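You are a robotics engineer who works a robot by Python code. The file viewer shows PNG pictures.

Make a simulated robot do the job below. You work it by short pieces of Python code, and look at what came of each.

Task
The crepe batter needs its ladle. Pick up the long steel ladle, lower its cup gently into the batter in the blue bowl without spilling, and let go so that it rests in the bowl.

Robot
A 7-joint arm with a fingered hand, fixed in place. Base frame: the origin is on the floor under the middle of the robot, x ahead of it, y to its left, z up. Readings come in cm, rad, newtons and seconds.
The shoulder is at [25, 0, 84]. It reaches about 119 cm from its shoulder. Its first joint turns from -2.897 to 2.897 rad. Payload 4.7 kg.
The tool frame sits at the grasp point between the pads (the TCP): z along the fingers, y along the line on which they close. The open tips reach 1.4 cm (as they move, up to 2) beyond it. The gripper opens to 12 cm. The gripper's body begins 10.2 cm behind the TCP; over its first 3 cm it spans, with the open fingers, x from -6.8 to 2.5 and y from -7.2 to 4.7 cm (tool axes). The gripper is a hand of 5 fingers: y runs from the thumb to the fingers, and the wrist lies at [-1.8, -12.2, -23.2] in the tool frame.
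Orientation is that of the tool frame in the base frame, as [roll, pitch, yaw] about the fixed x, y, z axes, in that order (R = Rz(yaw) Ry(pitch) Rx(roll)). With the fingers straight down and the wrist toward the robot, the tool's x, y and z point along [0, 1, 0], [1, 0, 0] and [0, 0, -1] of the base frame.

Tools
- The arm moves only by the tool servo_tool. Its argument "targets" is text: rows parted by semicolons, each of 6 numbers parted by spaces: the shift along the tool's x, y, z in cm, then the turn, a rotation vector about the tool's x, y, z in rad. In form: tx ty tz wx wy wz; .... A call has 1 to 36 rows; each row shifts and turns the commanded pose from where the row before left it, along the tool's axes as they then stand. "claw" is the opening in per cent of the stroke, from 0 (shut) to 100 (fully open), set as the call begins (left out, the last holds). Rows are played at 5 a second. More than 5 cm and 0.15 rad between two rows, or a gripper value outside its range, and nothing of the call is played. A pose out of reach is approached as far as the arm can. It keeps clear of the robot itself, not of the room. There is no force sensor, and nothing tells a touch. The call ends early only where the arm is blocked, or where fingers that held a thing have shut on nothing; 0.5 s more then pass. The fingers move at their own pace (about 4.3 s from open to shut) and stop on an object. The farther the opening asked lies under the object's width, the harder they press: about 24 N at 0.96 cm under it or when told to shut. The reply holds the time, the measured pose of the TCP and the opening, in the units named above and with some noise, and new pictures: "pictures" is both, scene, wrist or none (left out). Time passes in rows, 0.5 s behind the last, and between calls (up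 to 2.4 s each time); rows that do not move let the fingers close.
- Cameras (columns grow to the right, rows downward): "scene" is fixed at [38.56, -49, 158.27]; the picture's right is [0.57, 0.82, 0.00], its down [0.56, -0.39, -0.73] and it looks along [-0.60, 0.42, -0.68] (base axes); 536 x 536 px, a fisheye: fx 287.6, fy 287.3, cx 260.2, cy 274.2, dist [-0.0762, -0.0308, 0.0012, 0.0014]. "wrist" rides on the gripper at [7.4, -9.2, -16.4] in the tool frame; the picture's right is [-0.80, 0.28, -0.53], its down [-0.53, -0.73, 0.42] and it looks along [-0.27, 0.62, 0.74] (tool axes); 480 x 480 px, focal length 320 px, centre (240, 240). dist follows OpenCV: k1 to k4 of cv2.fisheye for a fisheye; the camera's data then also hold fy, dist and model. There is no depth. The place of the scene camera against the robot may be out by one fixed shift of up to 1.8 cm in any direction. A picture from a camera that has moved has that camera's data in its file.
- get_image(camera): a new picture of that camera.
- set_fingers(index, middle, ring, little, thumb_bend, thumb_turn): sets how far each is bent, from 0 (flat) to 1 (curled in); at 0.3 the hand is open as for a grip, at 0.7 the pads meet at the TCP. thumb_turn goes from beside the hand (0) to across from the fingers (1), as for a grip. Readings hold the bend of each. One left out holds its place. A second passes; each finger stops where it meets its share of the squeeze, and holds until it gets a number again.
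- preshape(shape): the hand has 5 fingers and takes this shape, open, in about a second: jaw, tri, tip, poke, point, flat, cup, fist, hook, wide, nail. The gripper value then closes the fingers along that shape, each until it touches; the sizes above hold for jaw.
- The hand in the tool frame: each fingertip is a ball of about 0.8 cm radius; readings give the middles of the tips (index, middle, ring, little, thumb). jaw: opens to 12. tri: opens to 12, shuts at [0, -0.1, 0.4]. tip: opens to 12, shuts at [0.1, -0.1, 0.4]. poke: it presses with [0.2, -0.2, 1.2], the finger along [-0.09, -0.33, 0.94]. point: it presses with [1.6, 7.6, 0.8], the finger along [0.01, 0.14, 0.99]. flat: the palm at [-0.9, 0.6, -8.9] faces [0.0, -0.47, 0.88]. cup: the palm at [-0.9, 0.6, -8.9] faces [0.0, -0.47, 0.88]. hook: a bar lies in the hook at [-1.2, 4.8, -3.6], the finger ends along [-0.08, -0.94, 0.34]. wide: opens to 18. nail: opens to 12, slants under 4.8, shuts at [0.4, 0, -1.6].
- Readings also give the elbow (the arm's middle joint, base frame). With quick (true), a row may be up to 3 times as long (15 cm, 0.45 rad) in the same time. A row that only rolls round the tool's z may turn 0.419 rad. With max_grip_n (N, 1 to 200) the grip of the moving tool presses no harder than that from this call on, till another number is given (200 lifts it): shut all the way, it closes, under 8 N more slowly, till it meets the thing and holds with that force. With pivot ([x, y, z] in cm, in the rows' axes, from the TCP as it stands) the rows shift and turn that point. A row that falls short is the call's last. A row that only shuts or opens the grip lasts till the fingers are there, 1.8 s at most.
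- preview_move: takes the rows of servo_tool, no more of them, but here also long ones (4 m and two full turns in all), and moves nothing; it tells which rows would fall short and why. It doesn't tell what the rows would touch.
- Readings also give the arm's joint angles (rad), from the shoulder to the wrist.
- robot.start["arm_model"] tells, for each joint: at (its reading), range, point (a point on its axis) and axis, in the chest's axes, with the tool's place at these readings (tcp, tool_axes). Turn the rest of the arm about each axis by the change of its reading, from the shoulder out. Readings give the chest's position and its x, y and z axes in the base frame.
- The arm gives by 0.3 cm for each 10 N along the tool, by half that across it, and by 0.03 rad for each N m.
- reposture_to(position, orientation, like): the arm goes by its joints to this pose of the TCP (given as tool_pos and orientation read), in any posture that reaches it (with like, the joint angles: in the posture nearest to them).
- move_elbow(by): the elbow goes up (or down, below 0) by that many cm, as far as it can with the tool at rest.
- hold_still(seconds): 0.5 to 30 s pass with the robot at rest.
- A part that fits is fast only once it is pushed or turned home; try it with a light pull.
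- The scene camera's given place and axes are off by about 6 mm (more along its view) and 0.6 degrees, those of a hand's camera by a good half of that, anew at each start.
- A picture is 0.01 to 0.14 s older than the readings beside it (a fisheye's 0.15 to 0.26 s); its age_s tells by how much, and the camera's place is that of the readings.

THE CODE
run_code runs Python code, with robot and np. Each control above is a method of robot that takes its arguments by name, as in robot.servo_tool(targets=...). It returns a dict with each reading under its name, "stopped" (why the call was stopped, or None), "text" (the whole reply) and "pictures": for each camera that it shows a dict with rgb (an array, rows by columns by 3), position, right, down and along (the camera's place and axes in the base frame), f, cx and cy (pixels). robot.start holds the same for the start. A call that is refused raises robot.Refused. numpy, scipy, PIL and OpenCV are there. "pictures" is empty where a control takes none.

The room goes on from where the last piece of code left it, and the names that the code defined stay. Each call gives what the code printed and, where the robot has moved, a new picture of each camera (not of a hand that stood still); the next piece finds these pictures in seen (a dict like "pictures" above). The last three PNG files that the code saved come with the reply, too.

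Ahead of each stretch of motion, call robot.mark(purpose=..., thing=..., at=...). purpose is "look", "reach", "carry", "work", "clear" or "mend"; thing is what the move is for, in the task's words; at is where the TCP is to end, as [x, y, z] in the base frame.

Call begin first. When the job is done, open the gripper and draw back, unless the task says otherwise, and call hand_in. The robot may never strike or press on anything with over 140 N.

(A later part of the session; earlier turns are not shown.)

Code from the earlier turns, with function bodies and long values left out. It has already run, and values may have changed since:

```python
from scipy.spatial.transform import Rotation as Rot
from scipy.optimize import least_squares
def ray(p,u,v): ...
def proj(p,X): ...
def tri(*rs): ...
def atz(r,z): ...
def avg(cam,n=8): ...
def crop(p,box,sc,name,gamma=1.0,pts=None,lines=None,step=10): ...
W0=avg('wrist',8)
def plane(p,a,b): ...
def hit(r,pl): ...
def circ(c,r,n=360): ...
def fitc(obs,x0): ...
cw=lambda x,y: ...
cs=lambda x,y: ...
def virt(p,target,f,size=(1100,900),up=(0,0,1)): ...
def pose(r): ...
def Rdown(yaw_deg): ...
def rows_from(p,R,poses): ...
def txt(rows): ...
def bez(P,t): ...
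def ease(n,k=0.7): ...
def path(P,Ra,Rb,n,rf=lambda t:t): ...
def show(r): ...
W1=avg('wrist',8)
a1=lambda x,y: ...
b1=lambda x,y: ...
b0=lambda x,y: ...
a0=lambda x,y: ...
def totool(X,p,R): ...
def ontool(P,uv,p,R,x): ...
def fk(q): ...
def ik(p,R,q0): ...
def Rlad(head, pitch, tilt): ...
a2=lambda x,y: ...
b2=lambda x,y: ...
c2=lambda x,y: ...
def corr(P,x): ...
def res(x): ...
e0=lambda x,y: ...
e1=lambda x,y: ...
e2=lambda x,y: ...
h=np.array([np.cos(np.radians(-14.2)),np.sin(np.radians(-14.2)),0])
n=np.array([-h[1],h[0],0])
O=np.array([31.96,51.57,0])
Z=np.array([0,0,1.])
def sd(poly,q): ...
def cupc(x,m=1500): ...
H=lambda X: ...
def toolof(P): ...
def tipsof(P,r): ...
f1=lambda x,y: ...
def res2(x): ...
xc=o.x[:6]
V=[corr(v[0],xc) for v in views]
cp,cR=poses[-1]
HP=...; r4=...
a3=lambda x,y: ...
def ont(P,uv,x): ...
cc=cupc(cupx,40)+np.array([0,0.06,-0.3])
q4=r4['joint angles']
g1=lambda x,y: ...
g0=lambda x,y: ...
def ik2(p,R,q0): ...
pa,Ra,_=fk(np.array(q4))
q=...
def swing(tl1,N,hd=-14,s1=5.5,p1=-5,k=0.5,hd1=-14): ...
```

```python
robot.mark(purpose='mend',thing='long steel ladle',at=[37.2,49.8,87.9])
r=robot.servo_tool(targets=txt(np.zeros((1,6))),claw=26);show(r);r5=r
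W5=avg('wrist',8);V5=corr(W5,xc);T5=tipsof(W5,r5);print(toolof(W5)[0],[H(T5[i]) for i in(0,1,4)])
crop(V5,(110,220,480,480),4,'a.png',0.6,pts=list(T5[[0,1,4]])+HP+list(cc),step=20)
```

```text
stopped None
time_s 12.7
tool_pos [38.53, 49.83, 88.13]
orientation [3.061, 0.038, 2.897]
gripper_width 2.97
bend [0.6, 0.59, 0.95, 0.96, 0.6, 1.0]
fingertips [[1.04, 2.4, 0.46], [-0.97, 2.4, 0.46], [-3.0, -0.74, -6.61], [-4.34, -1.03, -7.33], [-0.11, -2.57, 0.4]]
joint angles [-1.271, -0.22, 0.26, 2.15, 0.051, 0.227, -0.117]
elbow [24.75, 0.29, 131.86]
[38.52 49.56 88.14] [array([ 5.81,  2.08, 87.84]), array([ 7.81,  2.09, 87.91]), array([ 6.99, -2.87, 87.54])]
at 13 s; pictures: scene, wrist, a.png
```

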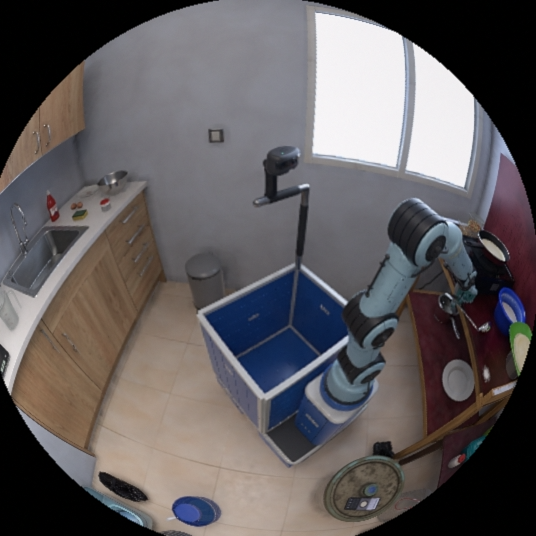

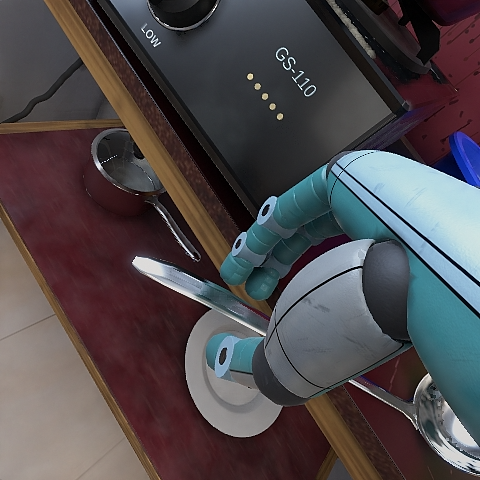

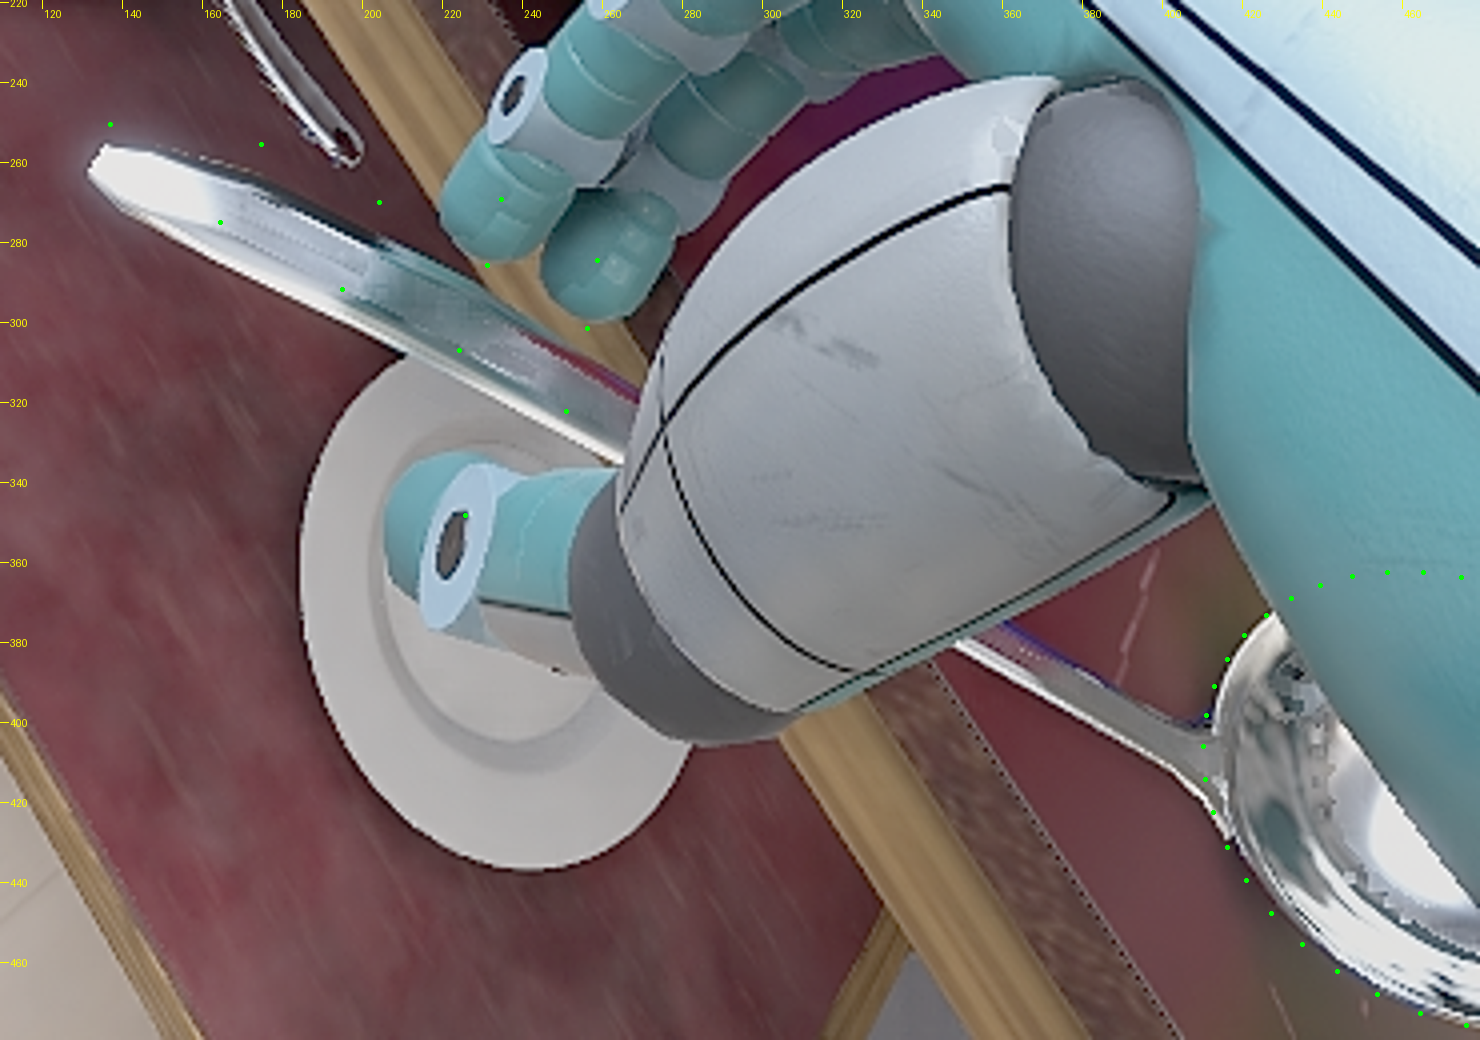

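```python
k5=lambda x,y:(110+x/4-.5,220+y/4-.5)
for uv,z in[(k5(97,160),86.67),(k5(365,285),87.53),(k5(490,347),87.75),(k5(590,405),87.82),(k5(1000,645),87.8),(k5(1215,765),87.8)]: print(H(atz(ray(V5,*uv),z)))
def swing(tl1,N,hd=-14,s1=5.6,p1=-5,k=0.5,hd1=-13):
    poses=[]
    for u in ease(N,k):
        Rt=Rlad(-13.8+(hd1+13.8)*u**2+(hd+14)*np.sin(np.pi*u**.6),-2+(p1+2)*u,4.5+(tl1-4.5)*u)
        poses.append((O+(6.8+(s1-6.8)*u)*h+(87.58+0.17*u)*Z-Rt@np.array([0,0,0.43])-(0.1+0.4*min(1,4*u))*n,Rt))
    return poses
good=[]
for N in(16,20,26):
    for hd in(-15,-14.5,-15.5,-14):
        tx=robot.preview_move(targets=txt(rows_from(cp,cR,swing(66,N,hd))))['text'].split('\n')[0];print(N,hd,tx)
        if 'every row' in tx: good.append((N,hd))
if good:
    poses=swing(66,*good[0])
    robot.mark(purpose='mend',thing='long steel ladle',at=[float(v) for v in poses[-1][0]])
    r=robot.servo_tool(targets=txt(rows_from(cp,cR,poses)));show(r);print(r['text'][:400]);cp,cR=poses[-1];r6=r
    W6=avg('wrist',8);V6=corr(W6,xc);T6=tipsof(W6,r6);print(cp,toolof(W6)[0],[H(T6[i]) for i in(0,1,4)])
```

```text
[ 0.11 -0.55 86.67]
[ 4.29 -0.5  87.53]
[ 6.46 -0.4  87.75]
[ 8.39 -0.37 87.82]
[17.97 -0.02 87.8 ]
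[24.24  0.32 87.8 ]
16 -15 every row is in reach
16 -14.5 every row is in reach
16 -15.5 every row is in reach
16 -14 would fall short: row 13 (row 13: joint 2, 3, 5 at its end (1 is at the shoulder); short by 0.3 cm and 0.07 rad; another posture of the arm reaches the last pose)
20 -15 every row is in reach
20 -14.5 every row is in reach
20 -15.5 every row is in reach
20 -14 would fall short: row 16 (row 16: joint 2, 3, 5 at its end (1 is at the shoulder); short by 0.3 cm and 0.052 rad; another posture of the arm reaches the last pose)
26 -15 every row is in reach
26 -14.5 every row is in reach
26 -15.5 every row is in reach
26 -14 every row is in reach
stopped None
time_s 16.4
tool_pos [37.13, 49.44, 88.02]
orientation [1.991, 0.085, 2.915]
gripper_width 3.02
bend [0.6, 0.59, 0.95, 0.96, 0.6, 1.0]
fingertips [[1.04, 2.4, 0.46], [-0.97, 2.4, 0.46], [-3.0, -0.74, -6.61], [-4.34, -1.03, -7.33], [-0.11, -2.57, 0.4]]
joint angles [-1.237, -0.483, 0.995, 2.238, -0.124, -1.407, -0.038]
elbow [26.58, 4.29, 124.87]
time_s: 16.4
tool_pos: [37.13, 49.44, 88.02]
orientation: [1.991, 0.085, 2.915]
gripper_width: 3.02
shape: tri
bend: [0.6, 0.59, 0.95, 0.96, 0.6, 1.0]
fingertips: [[1.04, 2.4, 0.46], [-0.97, 2.4, 0.46], [-3.0, -0.74, -6.61], [-4.34, -1.03, -7.33], [-0.11, -2.57, 0.4]]
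joint angles: [-1.237, -0.483, 0.995, 2.238, -0.124, -1.407, -0.038]
elbow: [26.58, 4.29, 124.87]
joints allow a turn about the too
[37.16 49.33 87.92] [37.24 49.23 87.93] [array([ 4.46,  0.4 , 89.84]), array([ 6.46,  0.44, 90.01]), array([ 6.03, -1.64, 85.44])]
at 16 s; pictures: scene, wrist
```

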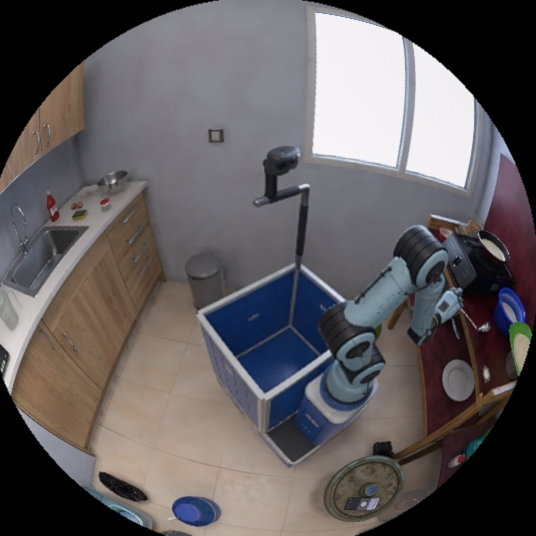

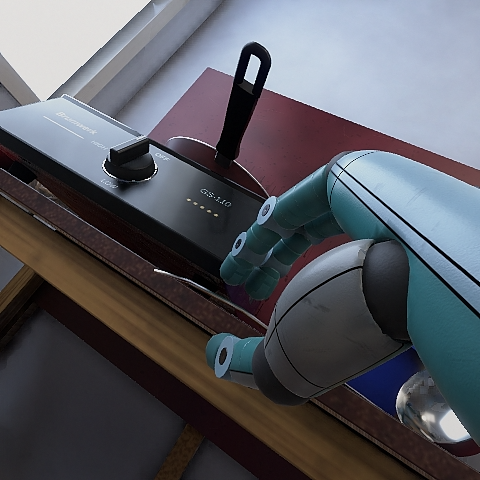

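```python
HP2=[O+sv*h+(-0.58+0.033*sv+w)*n+z*Z for sv,z,ww in[(0,86.7,0),(2,87.23,.78),(4,87.53,.84),(6,87.74,.81),(8,87.82,.77),(18,87.8,.4),(22,87.8,.4)] for w in(-ww,ww)]
crop(V6,(140,230,300,390),8,'a.png',0.5,pts=list(T6[[0,1,4]])+HP2)
crop(V6,(330,340,480,470),8,'b.png',0.5,pts=HP2+list(cc))
crop(V6,(90,130,250,230),8,'c.png',0.6)
```

```text
at 16 s; pictures: a.png, b.png, c.png
```

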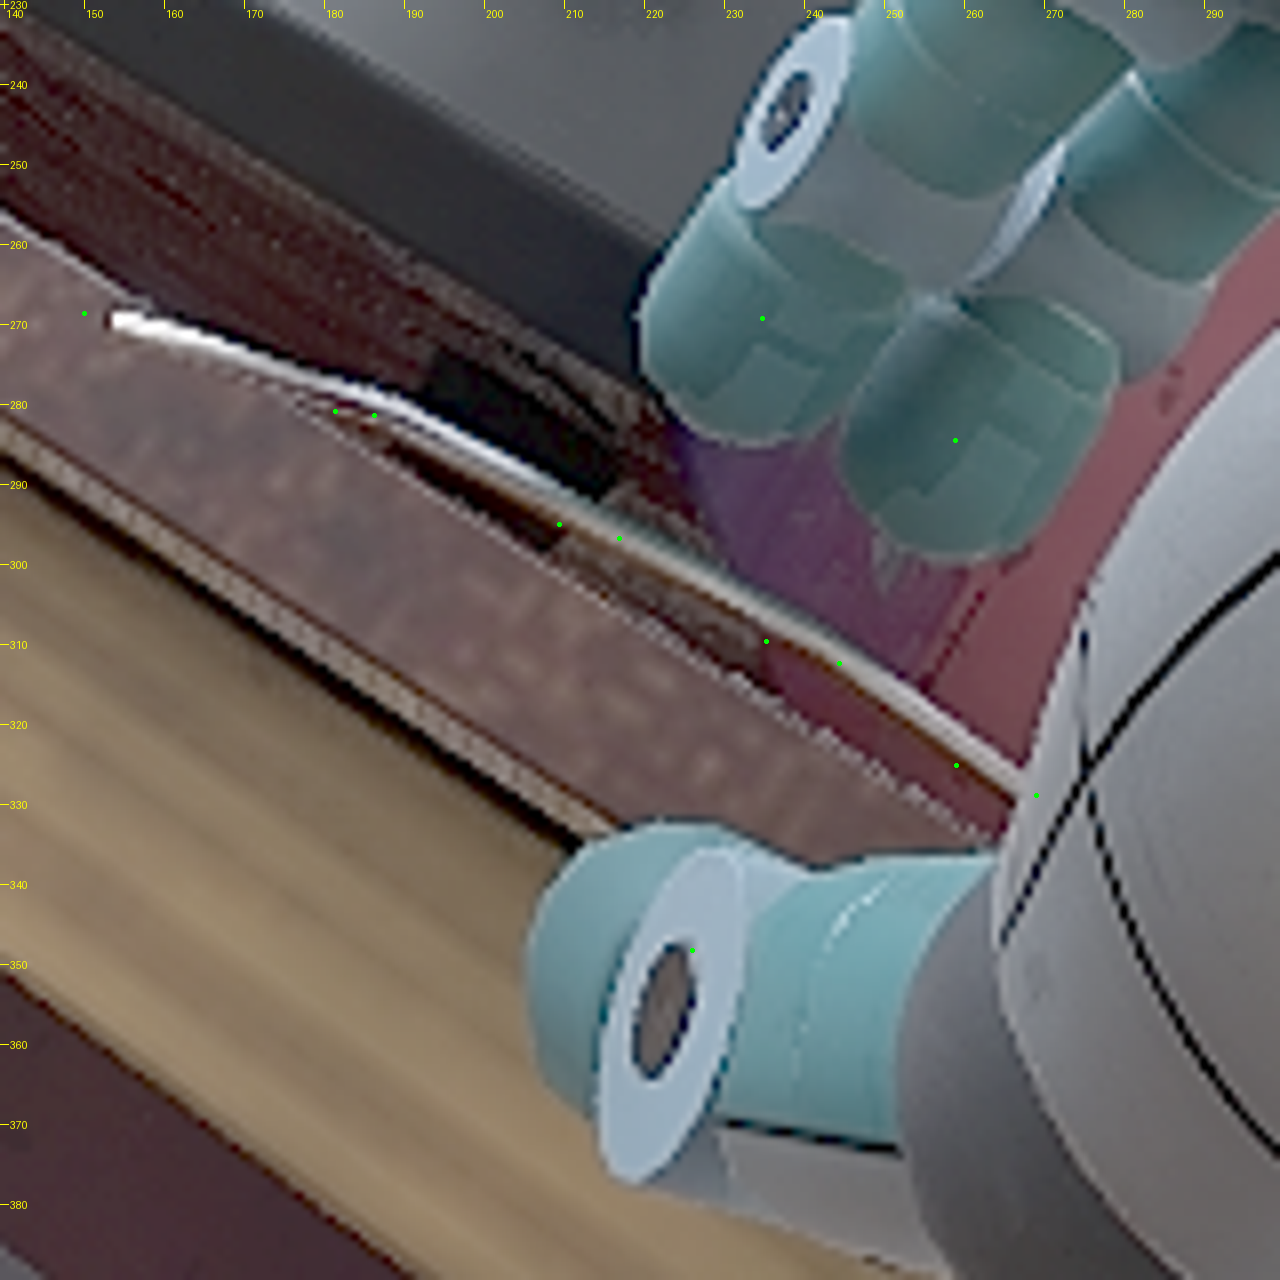

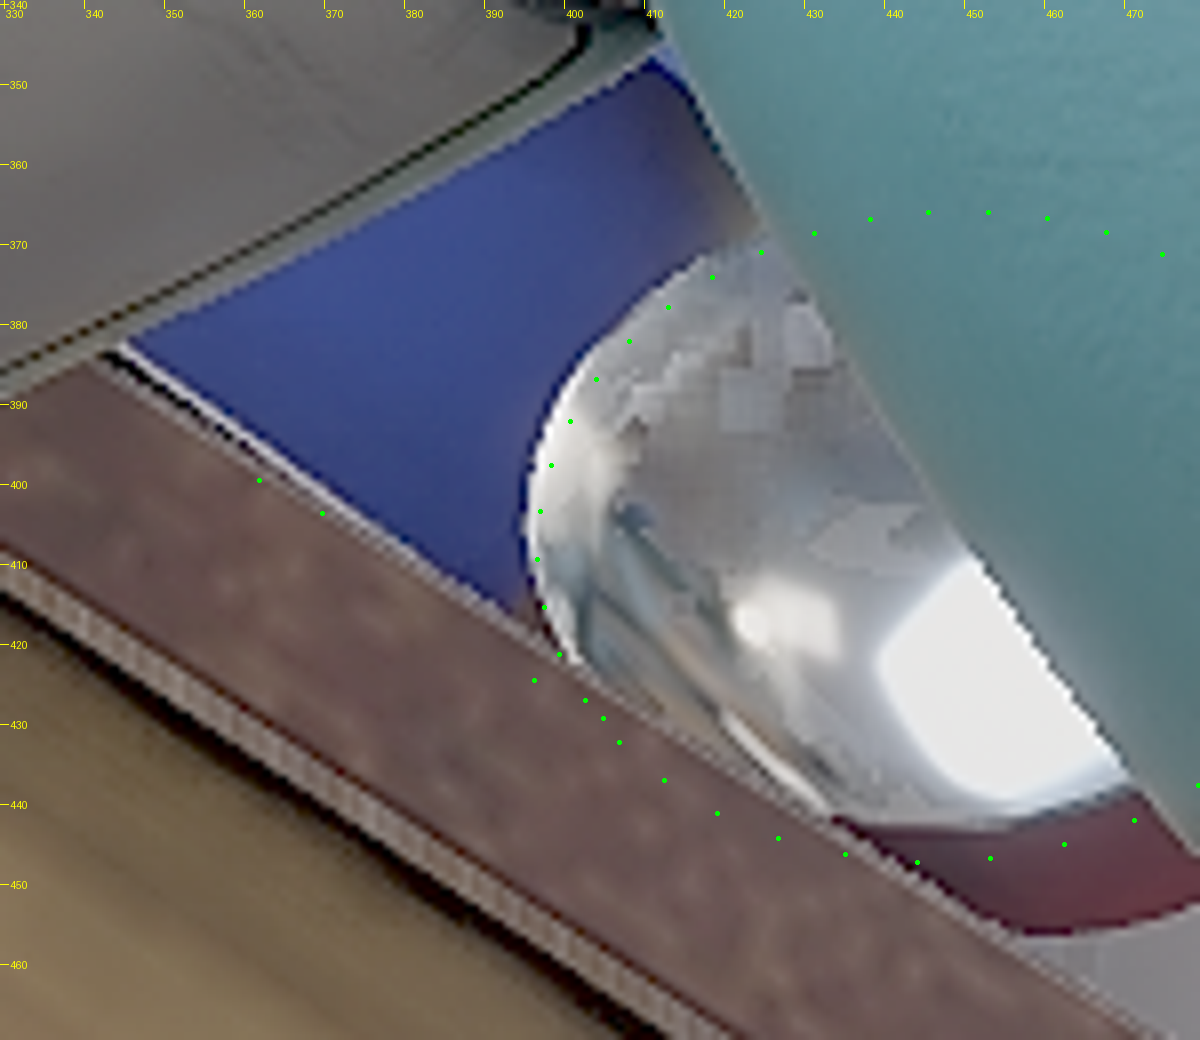

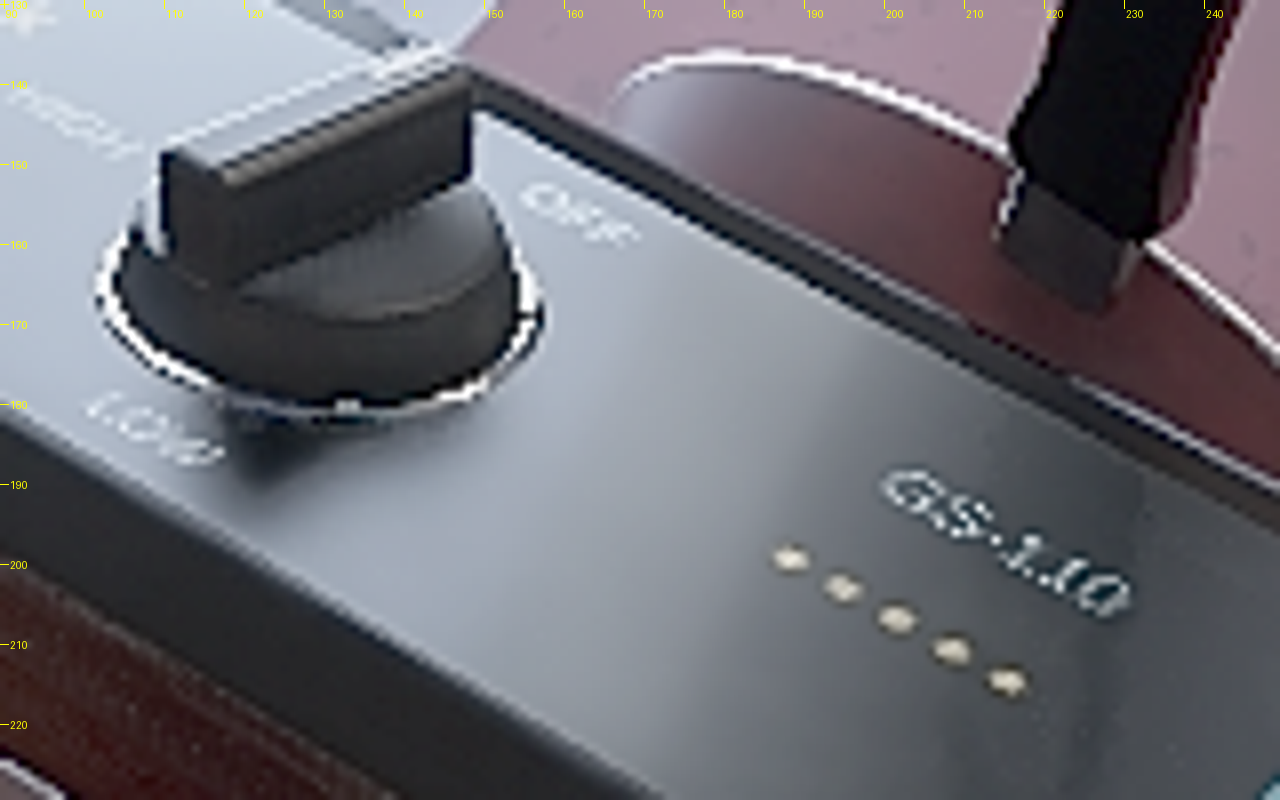

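```python
poses=[(cp+0.3*Z+0.05*n,cR)]*2
robot.mark(purpose='reach',thing='long steel ladle',at=[float(v) for v in poses[-1][0]])
r=robot.servo_tool(targets=txt(rows_from(cp,cR,poses)),claw=0);show(r);cp,cR=poses[-1];r7=r
W7=avg('wrist',8);V7=corr(W7,xc);T7=tipsof(W7,r7);print(cp,toolof(W7)[0],[H(T7[i]) for i in(0,1,4)])
crop(V7,(130,220,480,480),4,'a.png',0.5,pts=list(T7[[0,1,4]]),step=20)
```

```text
stopped None
time_s 17.4
tool_pos [37.09, 49.38, 88.41]
orientation [1.989, 0.084, 2.912]
gripper_width 0.5
bend [0.68, 0.68, 0.95, 0.96, 0.67, 1.0]
fingertips [[0.98, 1.01, 0.45], [-0.99, 0.98, 0.47], [-3.0, -0.74, -6.61], [-4.34, -1.03, -7.33], [0.08, -1.43, 0.4]]
joint angles [-1.241, -0.487, 0.988, 2.239, -0.12, -1.398, -0.038]
elbow [26.25, 3.86, 125.16]
[37.18 49.38 88.22] [37.08 49.31 88.32] [array([ 4.46, -0.13, 88.97]), array([ 6.43, -0.09, 89.1 ]), array([ 5.56, -1.15, 86.85])]
at 17 s; pictures: scene, wrist, a.png
```

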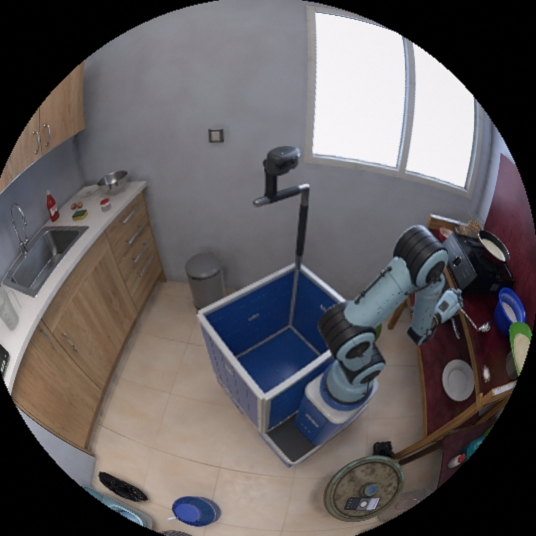

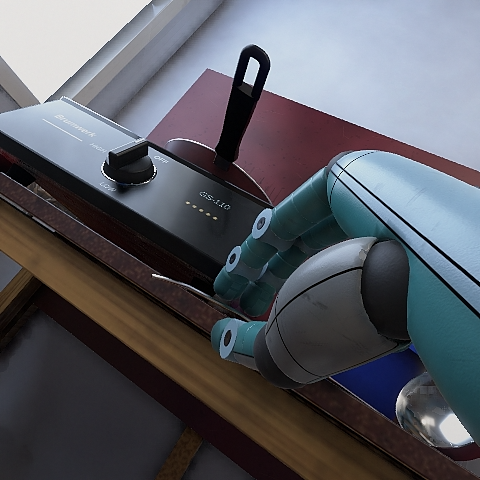

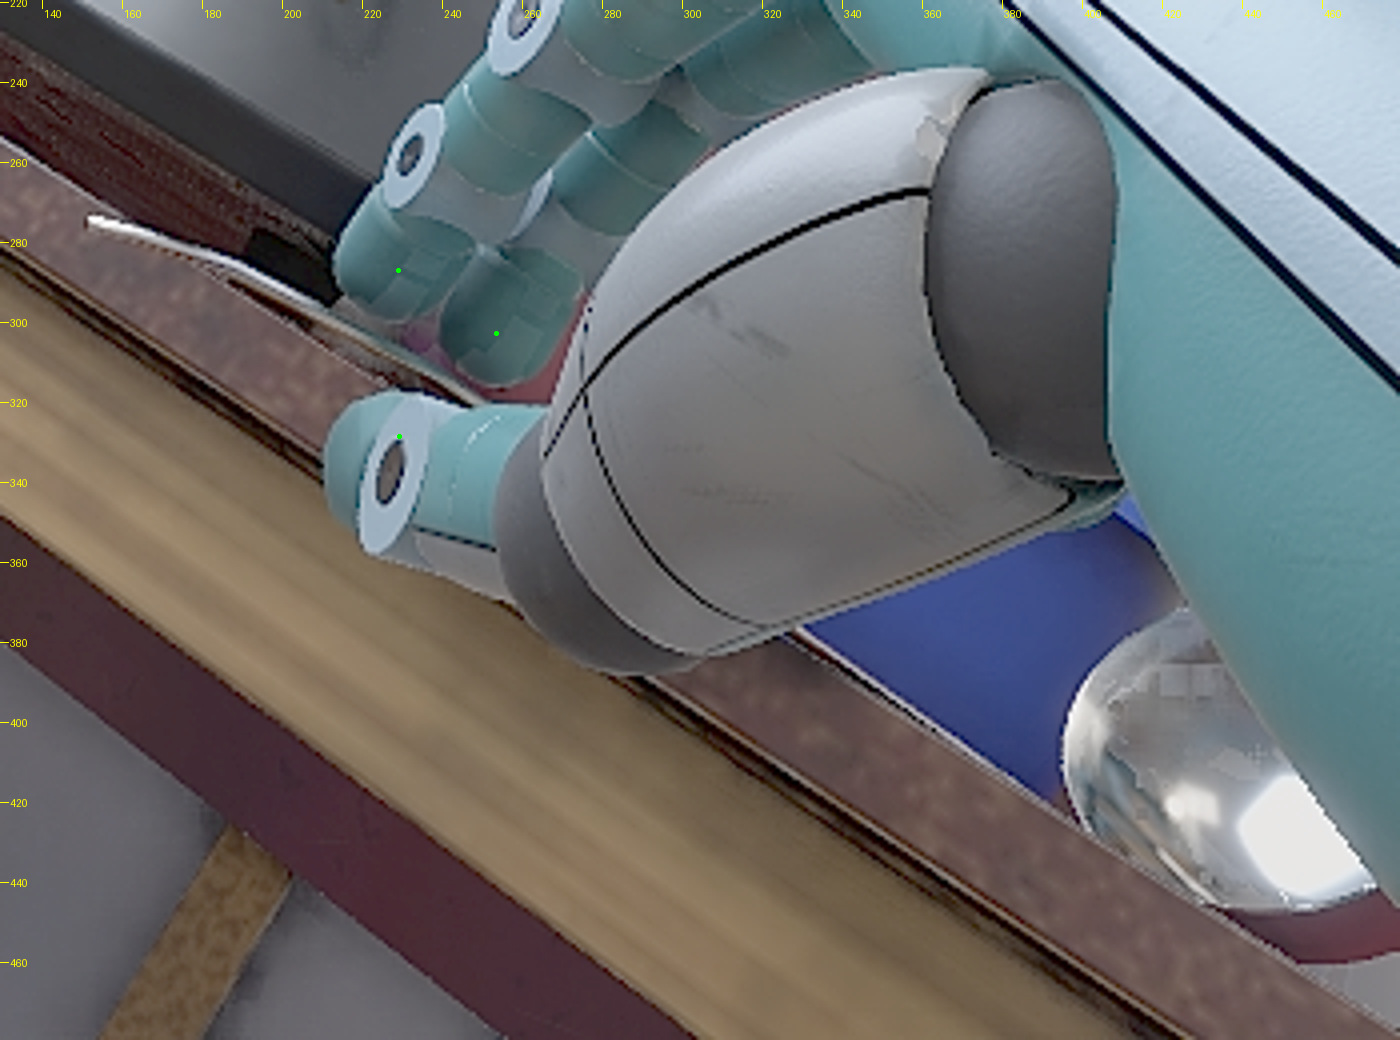

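```python
r=robot.hold_still(seconds=1.0);show(r);r7=r
W7=avg('wrist',8);V7=corr(W7,xc);T7=tipsof(W7,r7);print(cp,toolof(W7)[0],[H(T7[i]) for i in(0,1,4)])
crop(V7,(130,220,480,480),4,'a.png',0.5,pts=list(T7[[0,1,4]]),step=20)
```

```text
stopped None
time_s 18.4
tool_pos [37.07, 49.4, 88.46]
orientation [1.988, 0.085, 2.916]
gripper_width 0.05
bend [0.71, 0.7, 0.99, 1.0, 0.7, 1.0]
fingertips [[0.99, 0.46, 0.44], [-1.7, 0.6, 0.43], [-2.91, -0.8, -7.18], [-4.28, -0.87, -8.03], [-0.15, -0.78, 0.35]]
joint angles [-1.241, -0.487, 0.988, 2.239, -0.122, -1.398, -0.038]
elbow [26.25, 3.86, 125.16]
[37.18 49.38 88.22] [37.11 49.45 88.25] [array([ 4.49, -0.22, 88.41]), array([ 7.16, -0.12, 88.77]), array([ 5.73, -0.78, 87.41])]
at 18 s; pictures: scene, wrist, a.png
```

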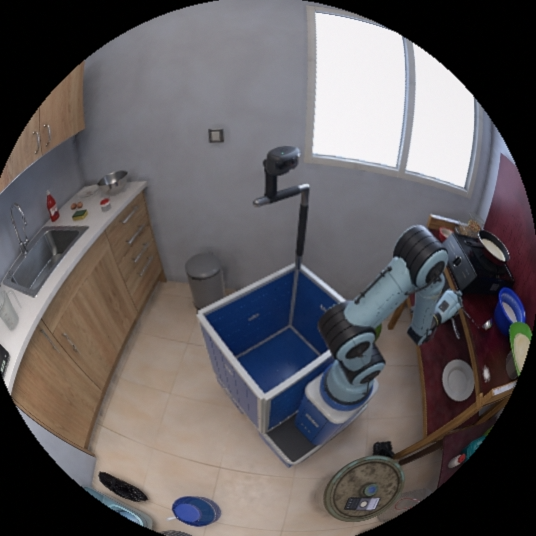

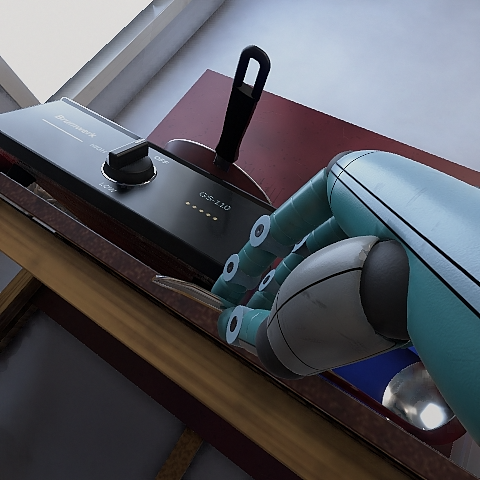

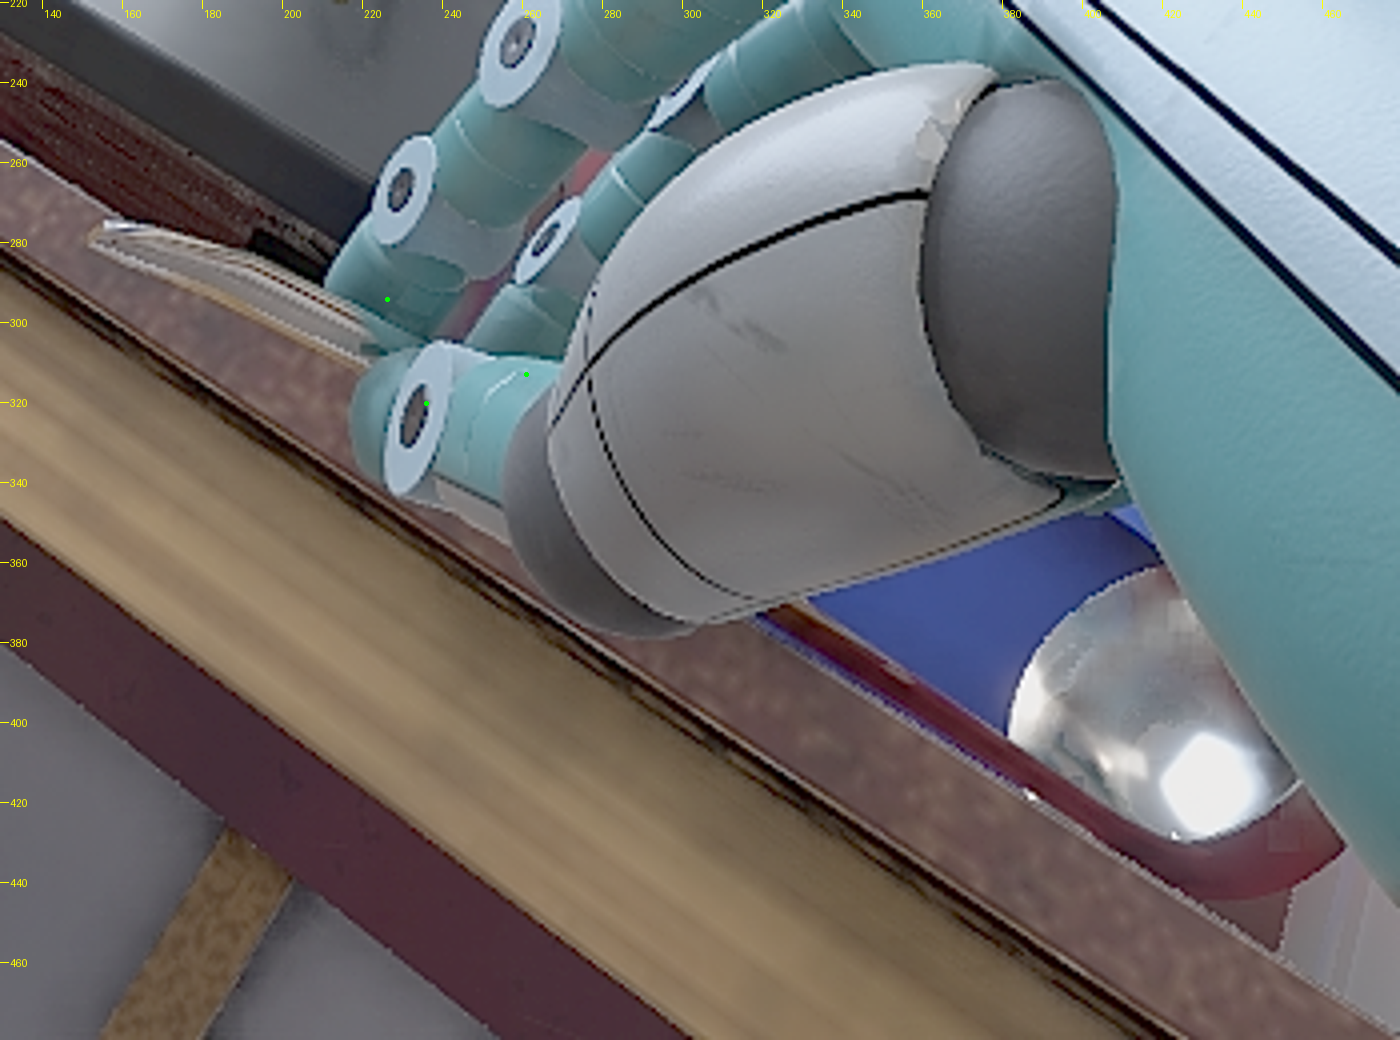

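```python
robot.mark(purpose='carry',thing='long steel ladle',at=[54,62,101.5])
poses=path([cp,cp+np.array([0,0,3]),cp+np.array([0.6,-0.3,6.5])],cR,Rlad(-12.5,3,68),7)
rows=rows_from(cp,cR,poses)
pv=robot.preview_move(targets=txt(rows))['text'];print(pv)
if 'every row is in reach' in pv:
    r=robot.servo_tool(targets=txt(rows));show(r);cp,cR=poses[-1];r8=r
    W8=avg('wrist',8);V8=corr(W8,xc);T8=tipsof(W8,r8)
    crop(V8,(130,220,480,480),4,'a.png',0.5,pts=list(T8[[0,1,4]]),step=20)
```

```text
every row is in reach
fingertips at the last pose, as now bent (base frame): [[36.9, 49.8, 95.2], [39.5, 49.3, 95.2], [39.1, 41.5, 96.7], [40.4, 40.6, 96.8], [37.8, 49.0, 94.0]]
stopped None
time_s 20.3
tool_pos [37.75, 48.86, 94.8]
orientation [1.959, -0.049, 2.921]
gripper_width 0.01
bend [0.7, 0.71, 1.0, 1.0, 0.69, 1.0]
fingertips [[0.9, 0.67, 0.56], [-0.96, 0.41, 0.4], [-3.0, -0.51, -7.83], [-4.49, -0.7, -8.43], [0.05, -0.81, 0.29]]
joint angles [-1.208, -0.567, 0.867, 2.285, -0.131, -1.276, 0.122]
elbow [24.67, -1.52, 126.77]
at 20 s; pictures: scene, wrist, a.png
```

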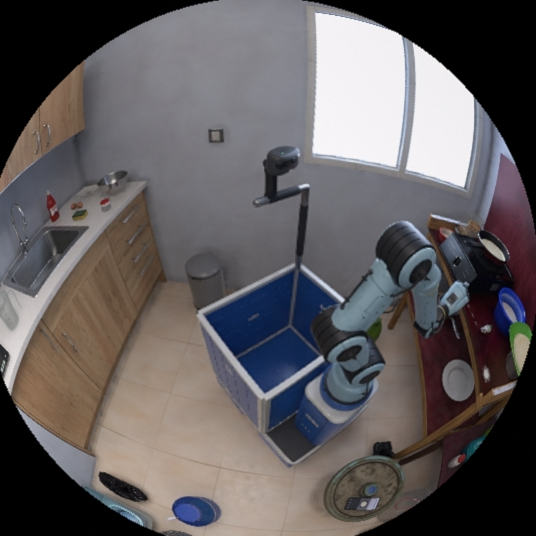

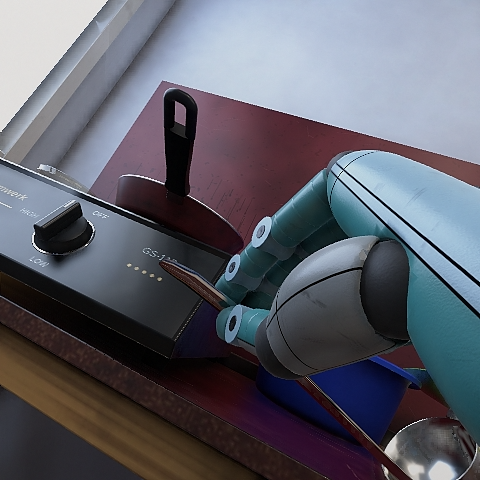

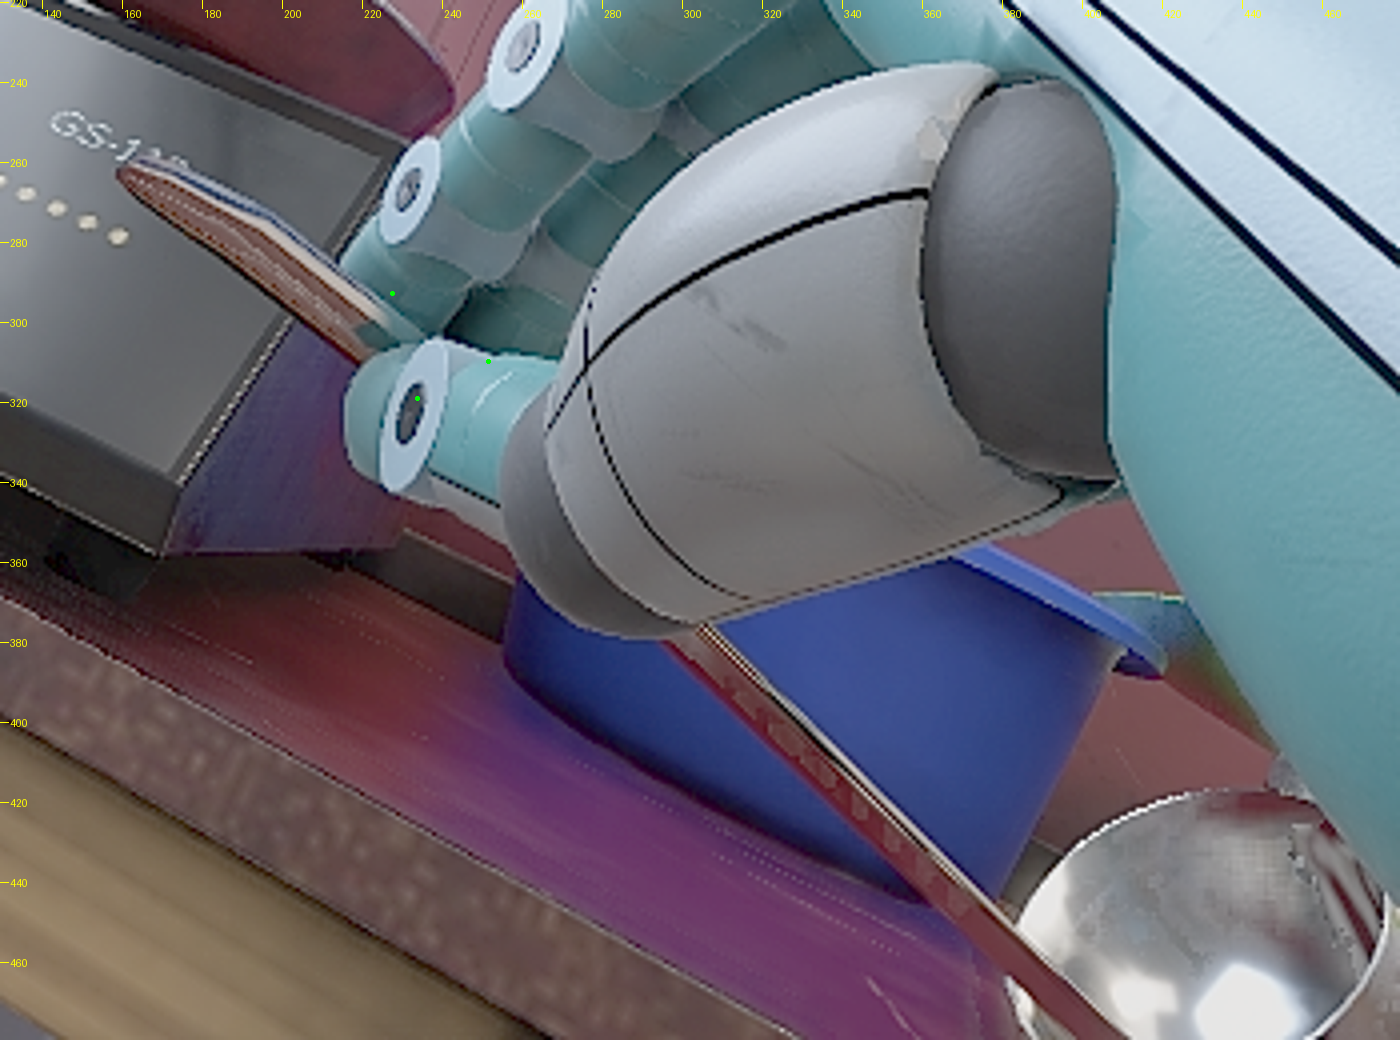

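```python
SS=np.array([0,1,2,3,4,5,6,7,8,10,14,18,22,24.]);UP=np.array([-1.2,-.86,-.67,-.51,-.37,-.25,-.16,-.1,-.06,0,0,0,0,0]);HW=np.array([.3,.67,.78,.82,.84,.83,.81,.79,.77,.7,.62,.54,.47,.6])
def lad_cup(m=800):
    t=np.linspace(0,2*np.pi,m);u=np.array([np.cos(1.29),0,np.sin(1.29)])
    return np.array([25.05,0,3.46])+3.79*(np.outer(np.cos(t),[0,1,0])+np.outer(np.sin(t),u))
def lad_line(side=0,m=600):
    sv=np.linspace(0,24,m);return np.c_[sv,side*np.interp(sv,SS,HW),np.interp(sv,SS,UP)]
B0=np.array([[-1,0,0],[0,0,1],[0,1,0.]]).T   # ladle axes in the tool frame
GP=np.array([5.7,0,-.18])
def lad_in_tool(x):
    Rl=Rot.from_rotvec(x[3:6]).as_matrix()@B0;return np.array([0,-.12,.42])+x[:3]-Rl@GP,Rl
def lad_world(x,p,R):
    t,Rl=lad_in_tool(x);return (lambda X:p+(t+np.atleast_2d(X)@Rl.T)@R.T),R@Rl
def fitlad(P,end,cuppts,linepts,x0=np.zeros(6)+1e-3):
    p,R=toolof(P);Vv=corr(P,xc)
    def dist(q,u):
        i=np.argmin(np.linalg.norm(q[:-1]-u,axis=1));d=q[i+1]-q[i];d/=np.linalg.norm(d);e=np.array(u)-q[i];return d[0]*e[1]-d[1]*e[0]
    def f(x):
        Wd,_=lad_world(x,p,R)
        out=list((proj(Vv,Wd([0,0,-1.2]))[0]-end)/2)
        q=proj(Vv,Wd(lad_cup()));out+=[dist(q,u) for u in cuppts]
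        q=proj(Vv,Wd(lad_line()));out+=[dist(q,u)/1.5 for u in linepts]
        return np.r_[out,x[:3]/[.4,.1,.25],x[3:]/.5]
    o=least_squares(f,x0);return o.x,o.fun
CC=np.array([24.5,0,3.62])
def report(P,x,name='a.png'):
    p,R=toolof(P);Wd,Rw=lad_world(x,p,R)
    print('in tool',x[:3],np.degrees(x[3:]),'head,pitch,roll',Rot.from_matrix(Rw).as_euler('ZYX',degrees=True),'cup centre',Wd(CC)[0],'neck',Wd([24,0,0])[0],'rim low',Wd(lad_cup())[:,2].min())
    crop(corr(P,xc),(130,220,480,480),4,name,0.5,lines=[Wd(lad_cup()),Wd(lad_line(1)),Wd(lad_line(-1))],step=20)
k8=lambda x,y:(130+x/4-.5,220+y/4-.5)
x7,e=fitlad(W7,k8(97,233),[k8(*q) for q in[(1160,565),(1090,597),(1035,650),(1008,725),(1050,785),(1120,828),(1190,842),(1250,820),(1298,783)]],[k8(783,608),k8(900,690)]);print(e);report(W7,x7,'b.png')
x8,e=fitlad(W8,k8(125,167),[k8(*q) for q in[(1015,920),(1060,862),(1130,812),(1220,789),(1300,800),(1388,910),(1365,980),(1315,1035),(1010,990)]],[k8(688,632),k8(850,790),k8(1000,935)]);print(e);report(W8,x8)
S8=avg('scene',10);Vv=virt(S8,[48,48,93],3000);crop(Vv,(0,0,1100,900),1,'c.png',0.6,step=100)
```

```text
[-0.44  0.72  3.1   1.85 -0.08 -2.13  2.93  2.84 -0.23  0.49  1.5   1.74
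  2.6  -0.94  0.66  2.24 -0.01  0.07  0.05]
in tool [-0.38  0.07  0.56] [-0.38  2.01  1.33] head,pitch,roll [-11.6   -2.86 -23.64] cup centre [56.24 47.96 92.25] neck [55.62 46.61 88.92] rim low 88.4261173414086
[ 0.05 -0.67 -0.78  0.29  0.15  0.43  0.6  -0.92  0.16  1.24  0.95  0.5
  0.37  0.11 -0.65 -0.63  1.94  0.35  0.08  0.5 ]
in tool [-0.26 -0.06  0.49] [10.13  2.38 14.39] head,pitch,roll [-17.21  16.73 -33.18] cup centre [56.88 46.07 91.91] neck [55.01 44.58 89.15] rim low 88.33608656085819
at 20 s; pictures: b.png, a.png, c.png
```

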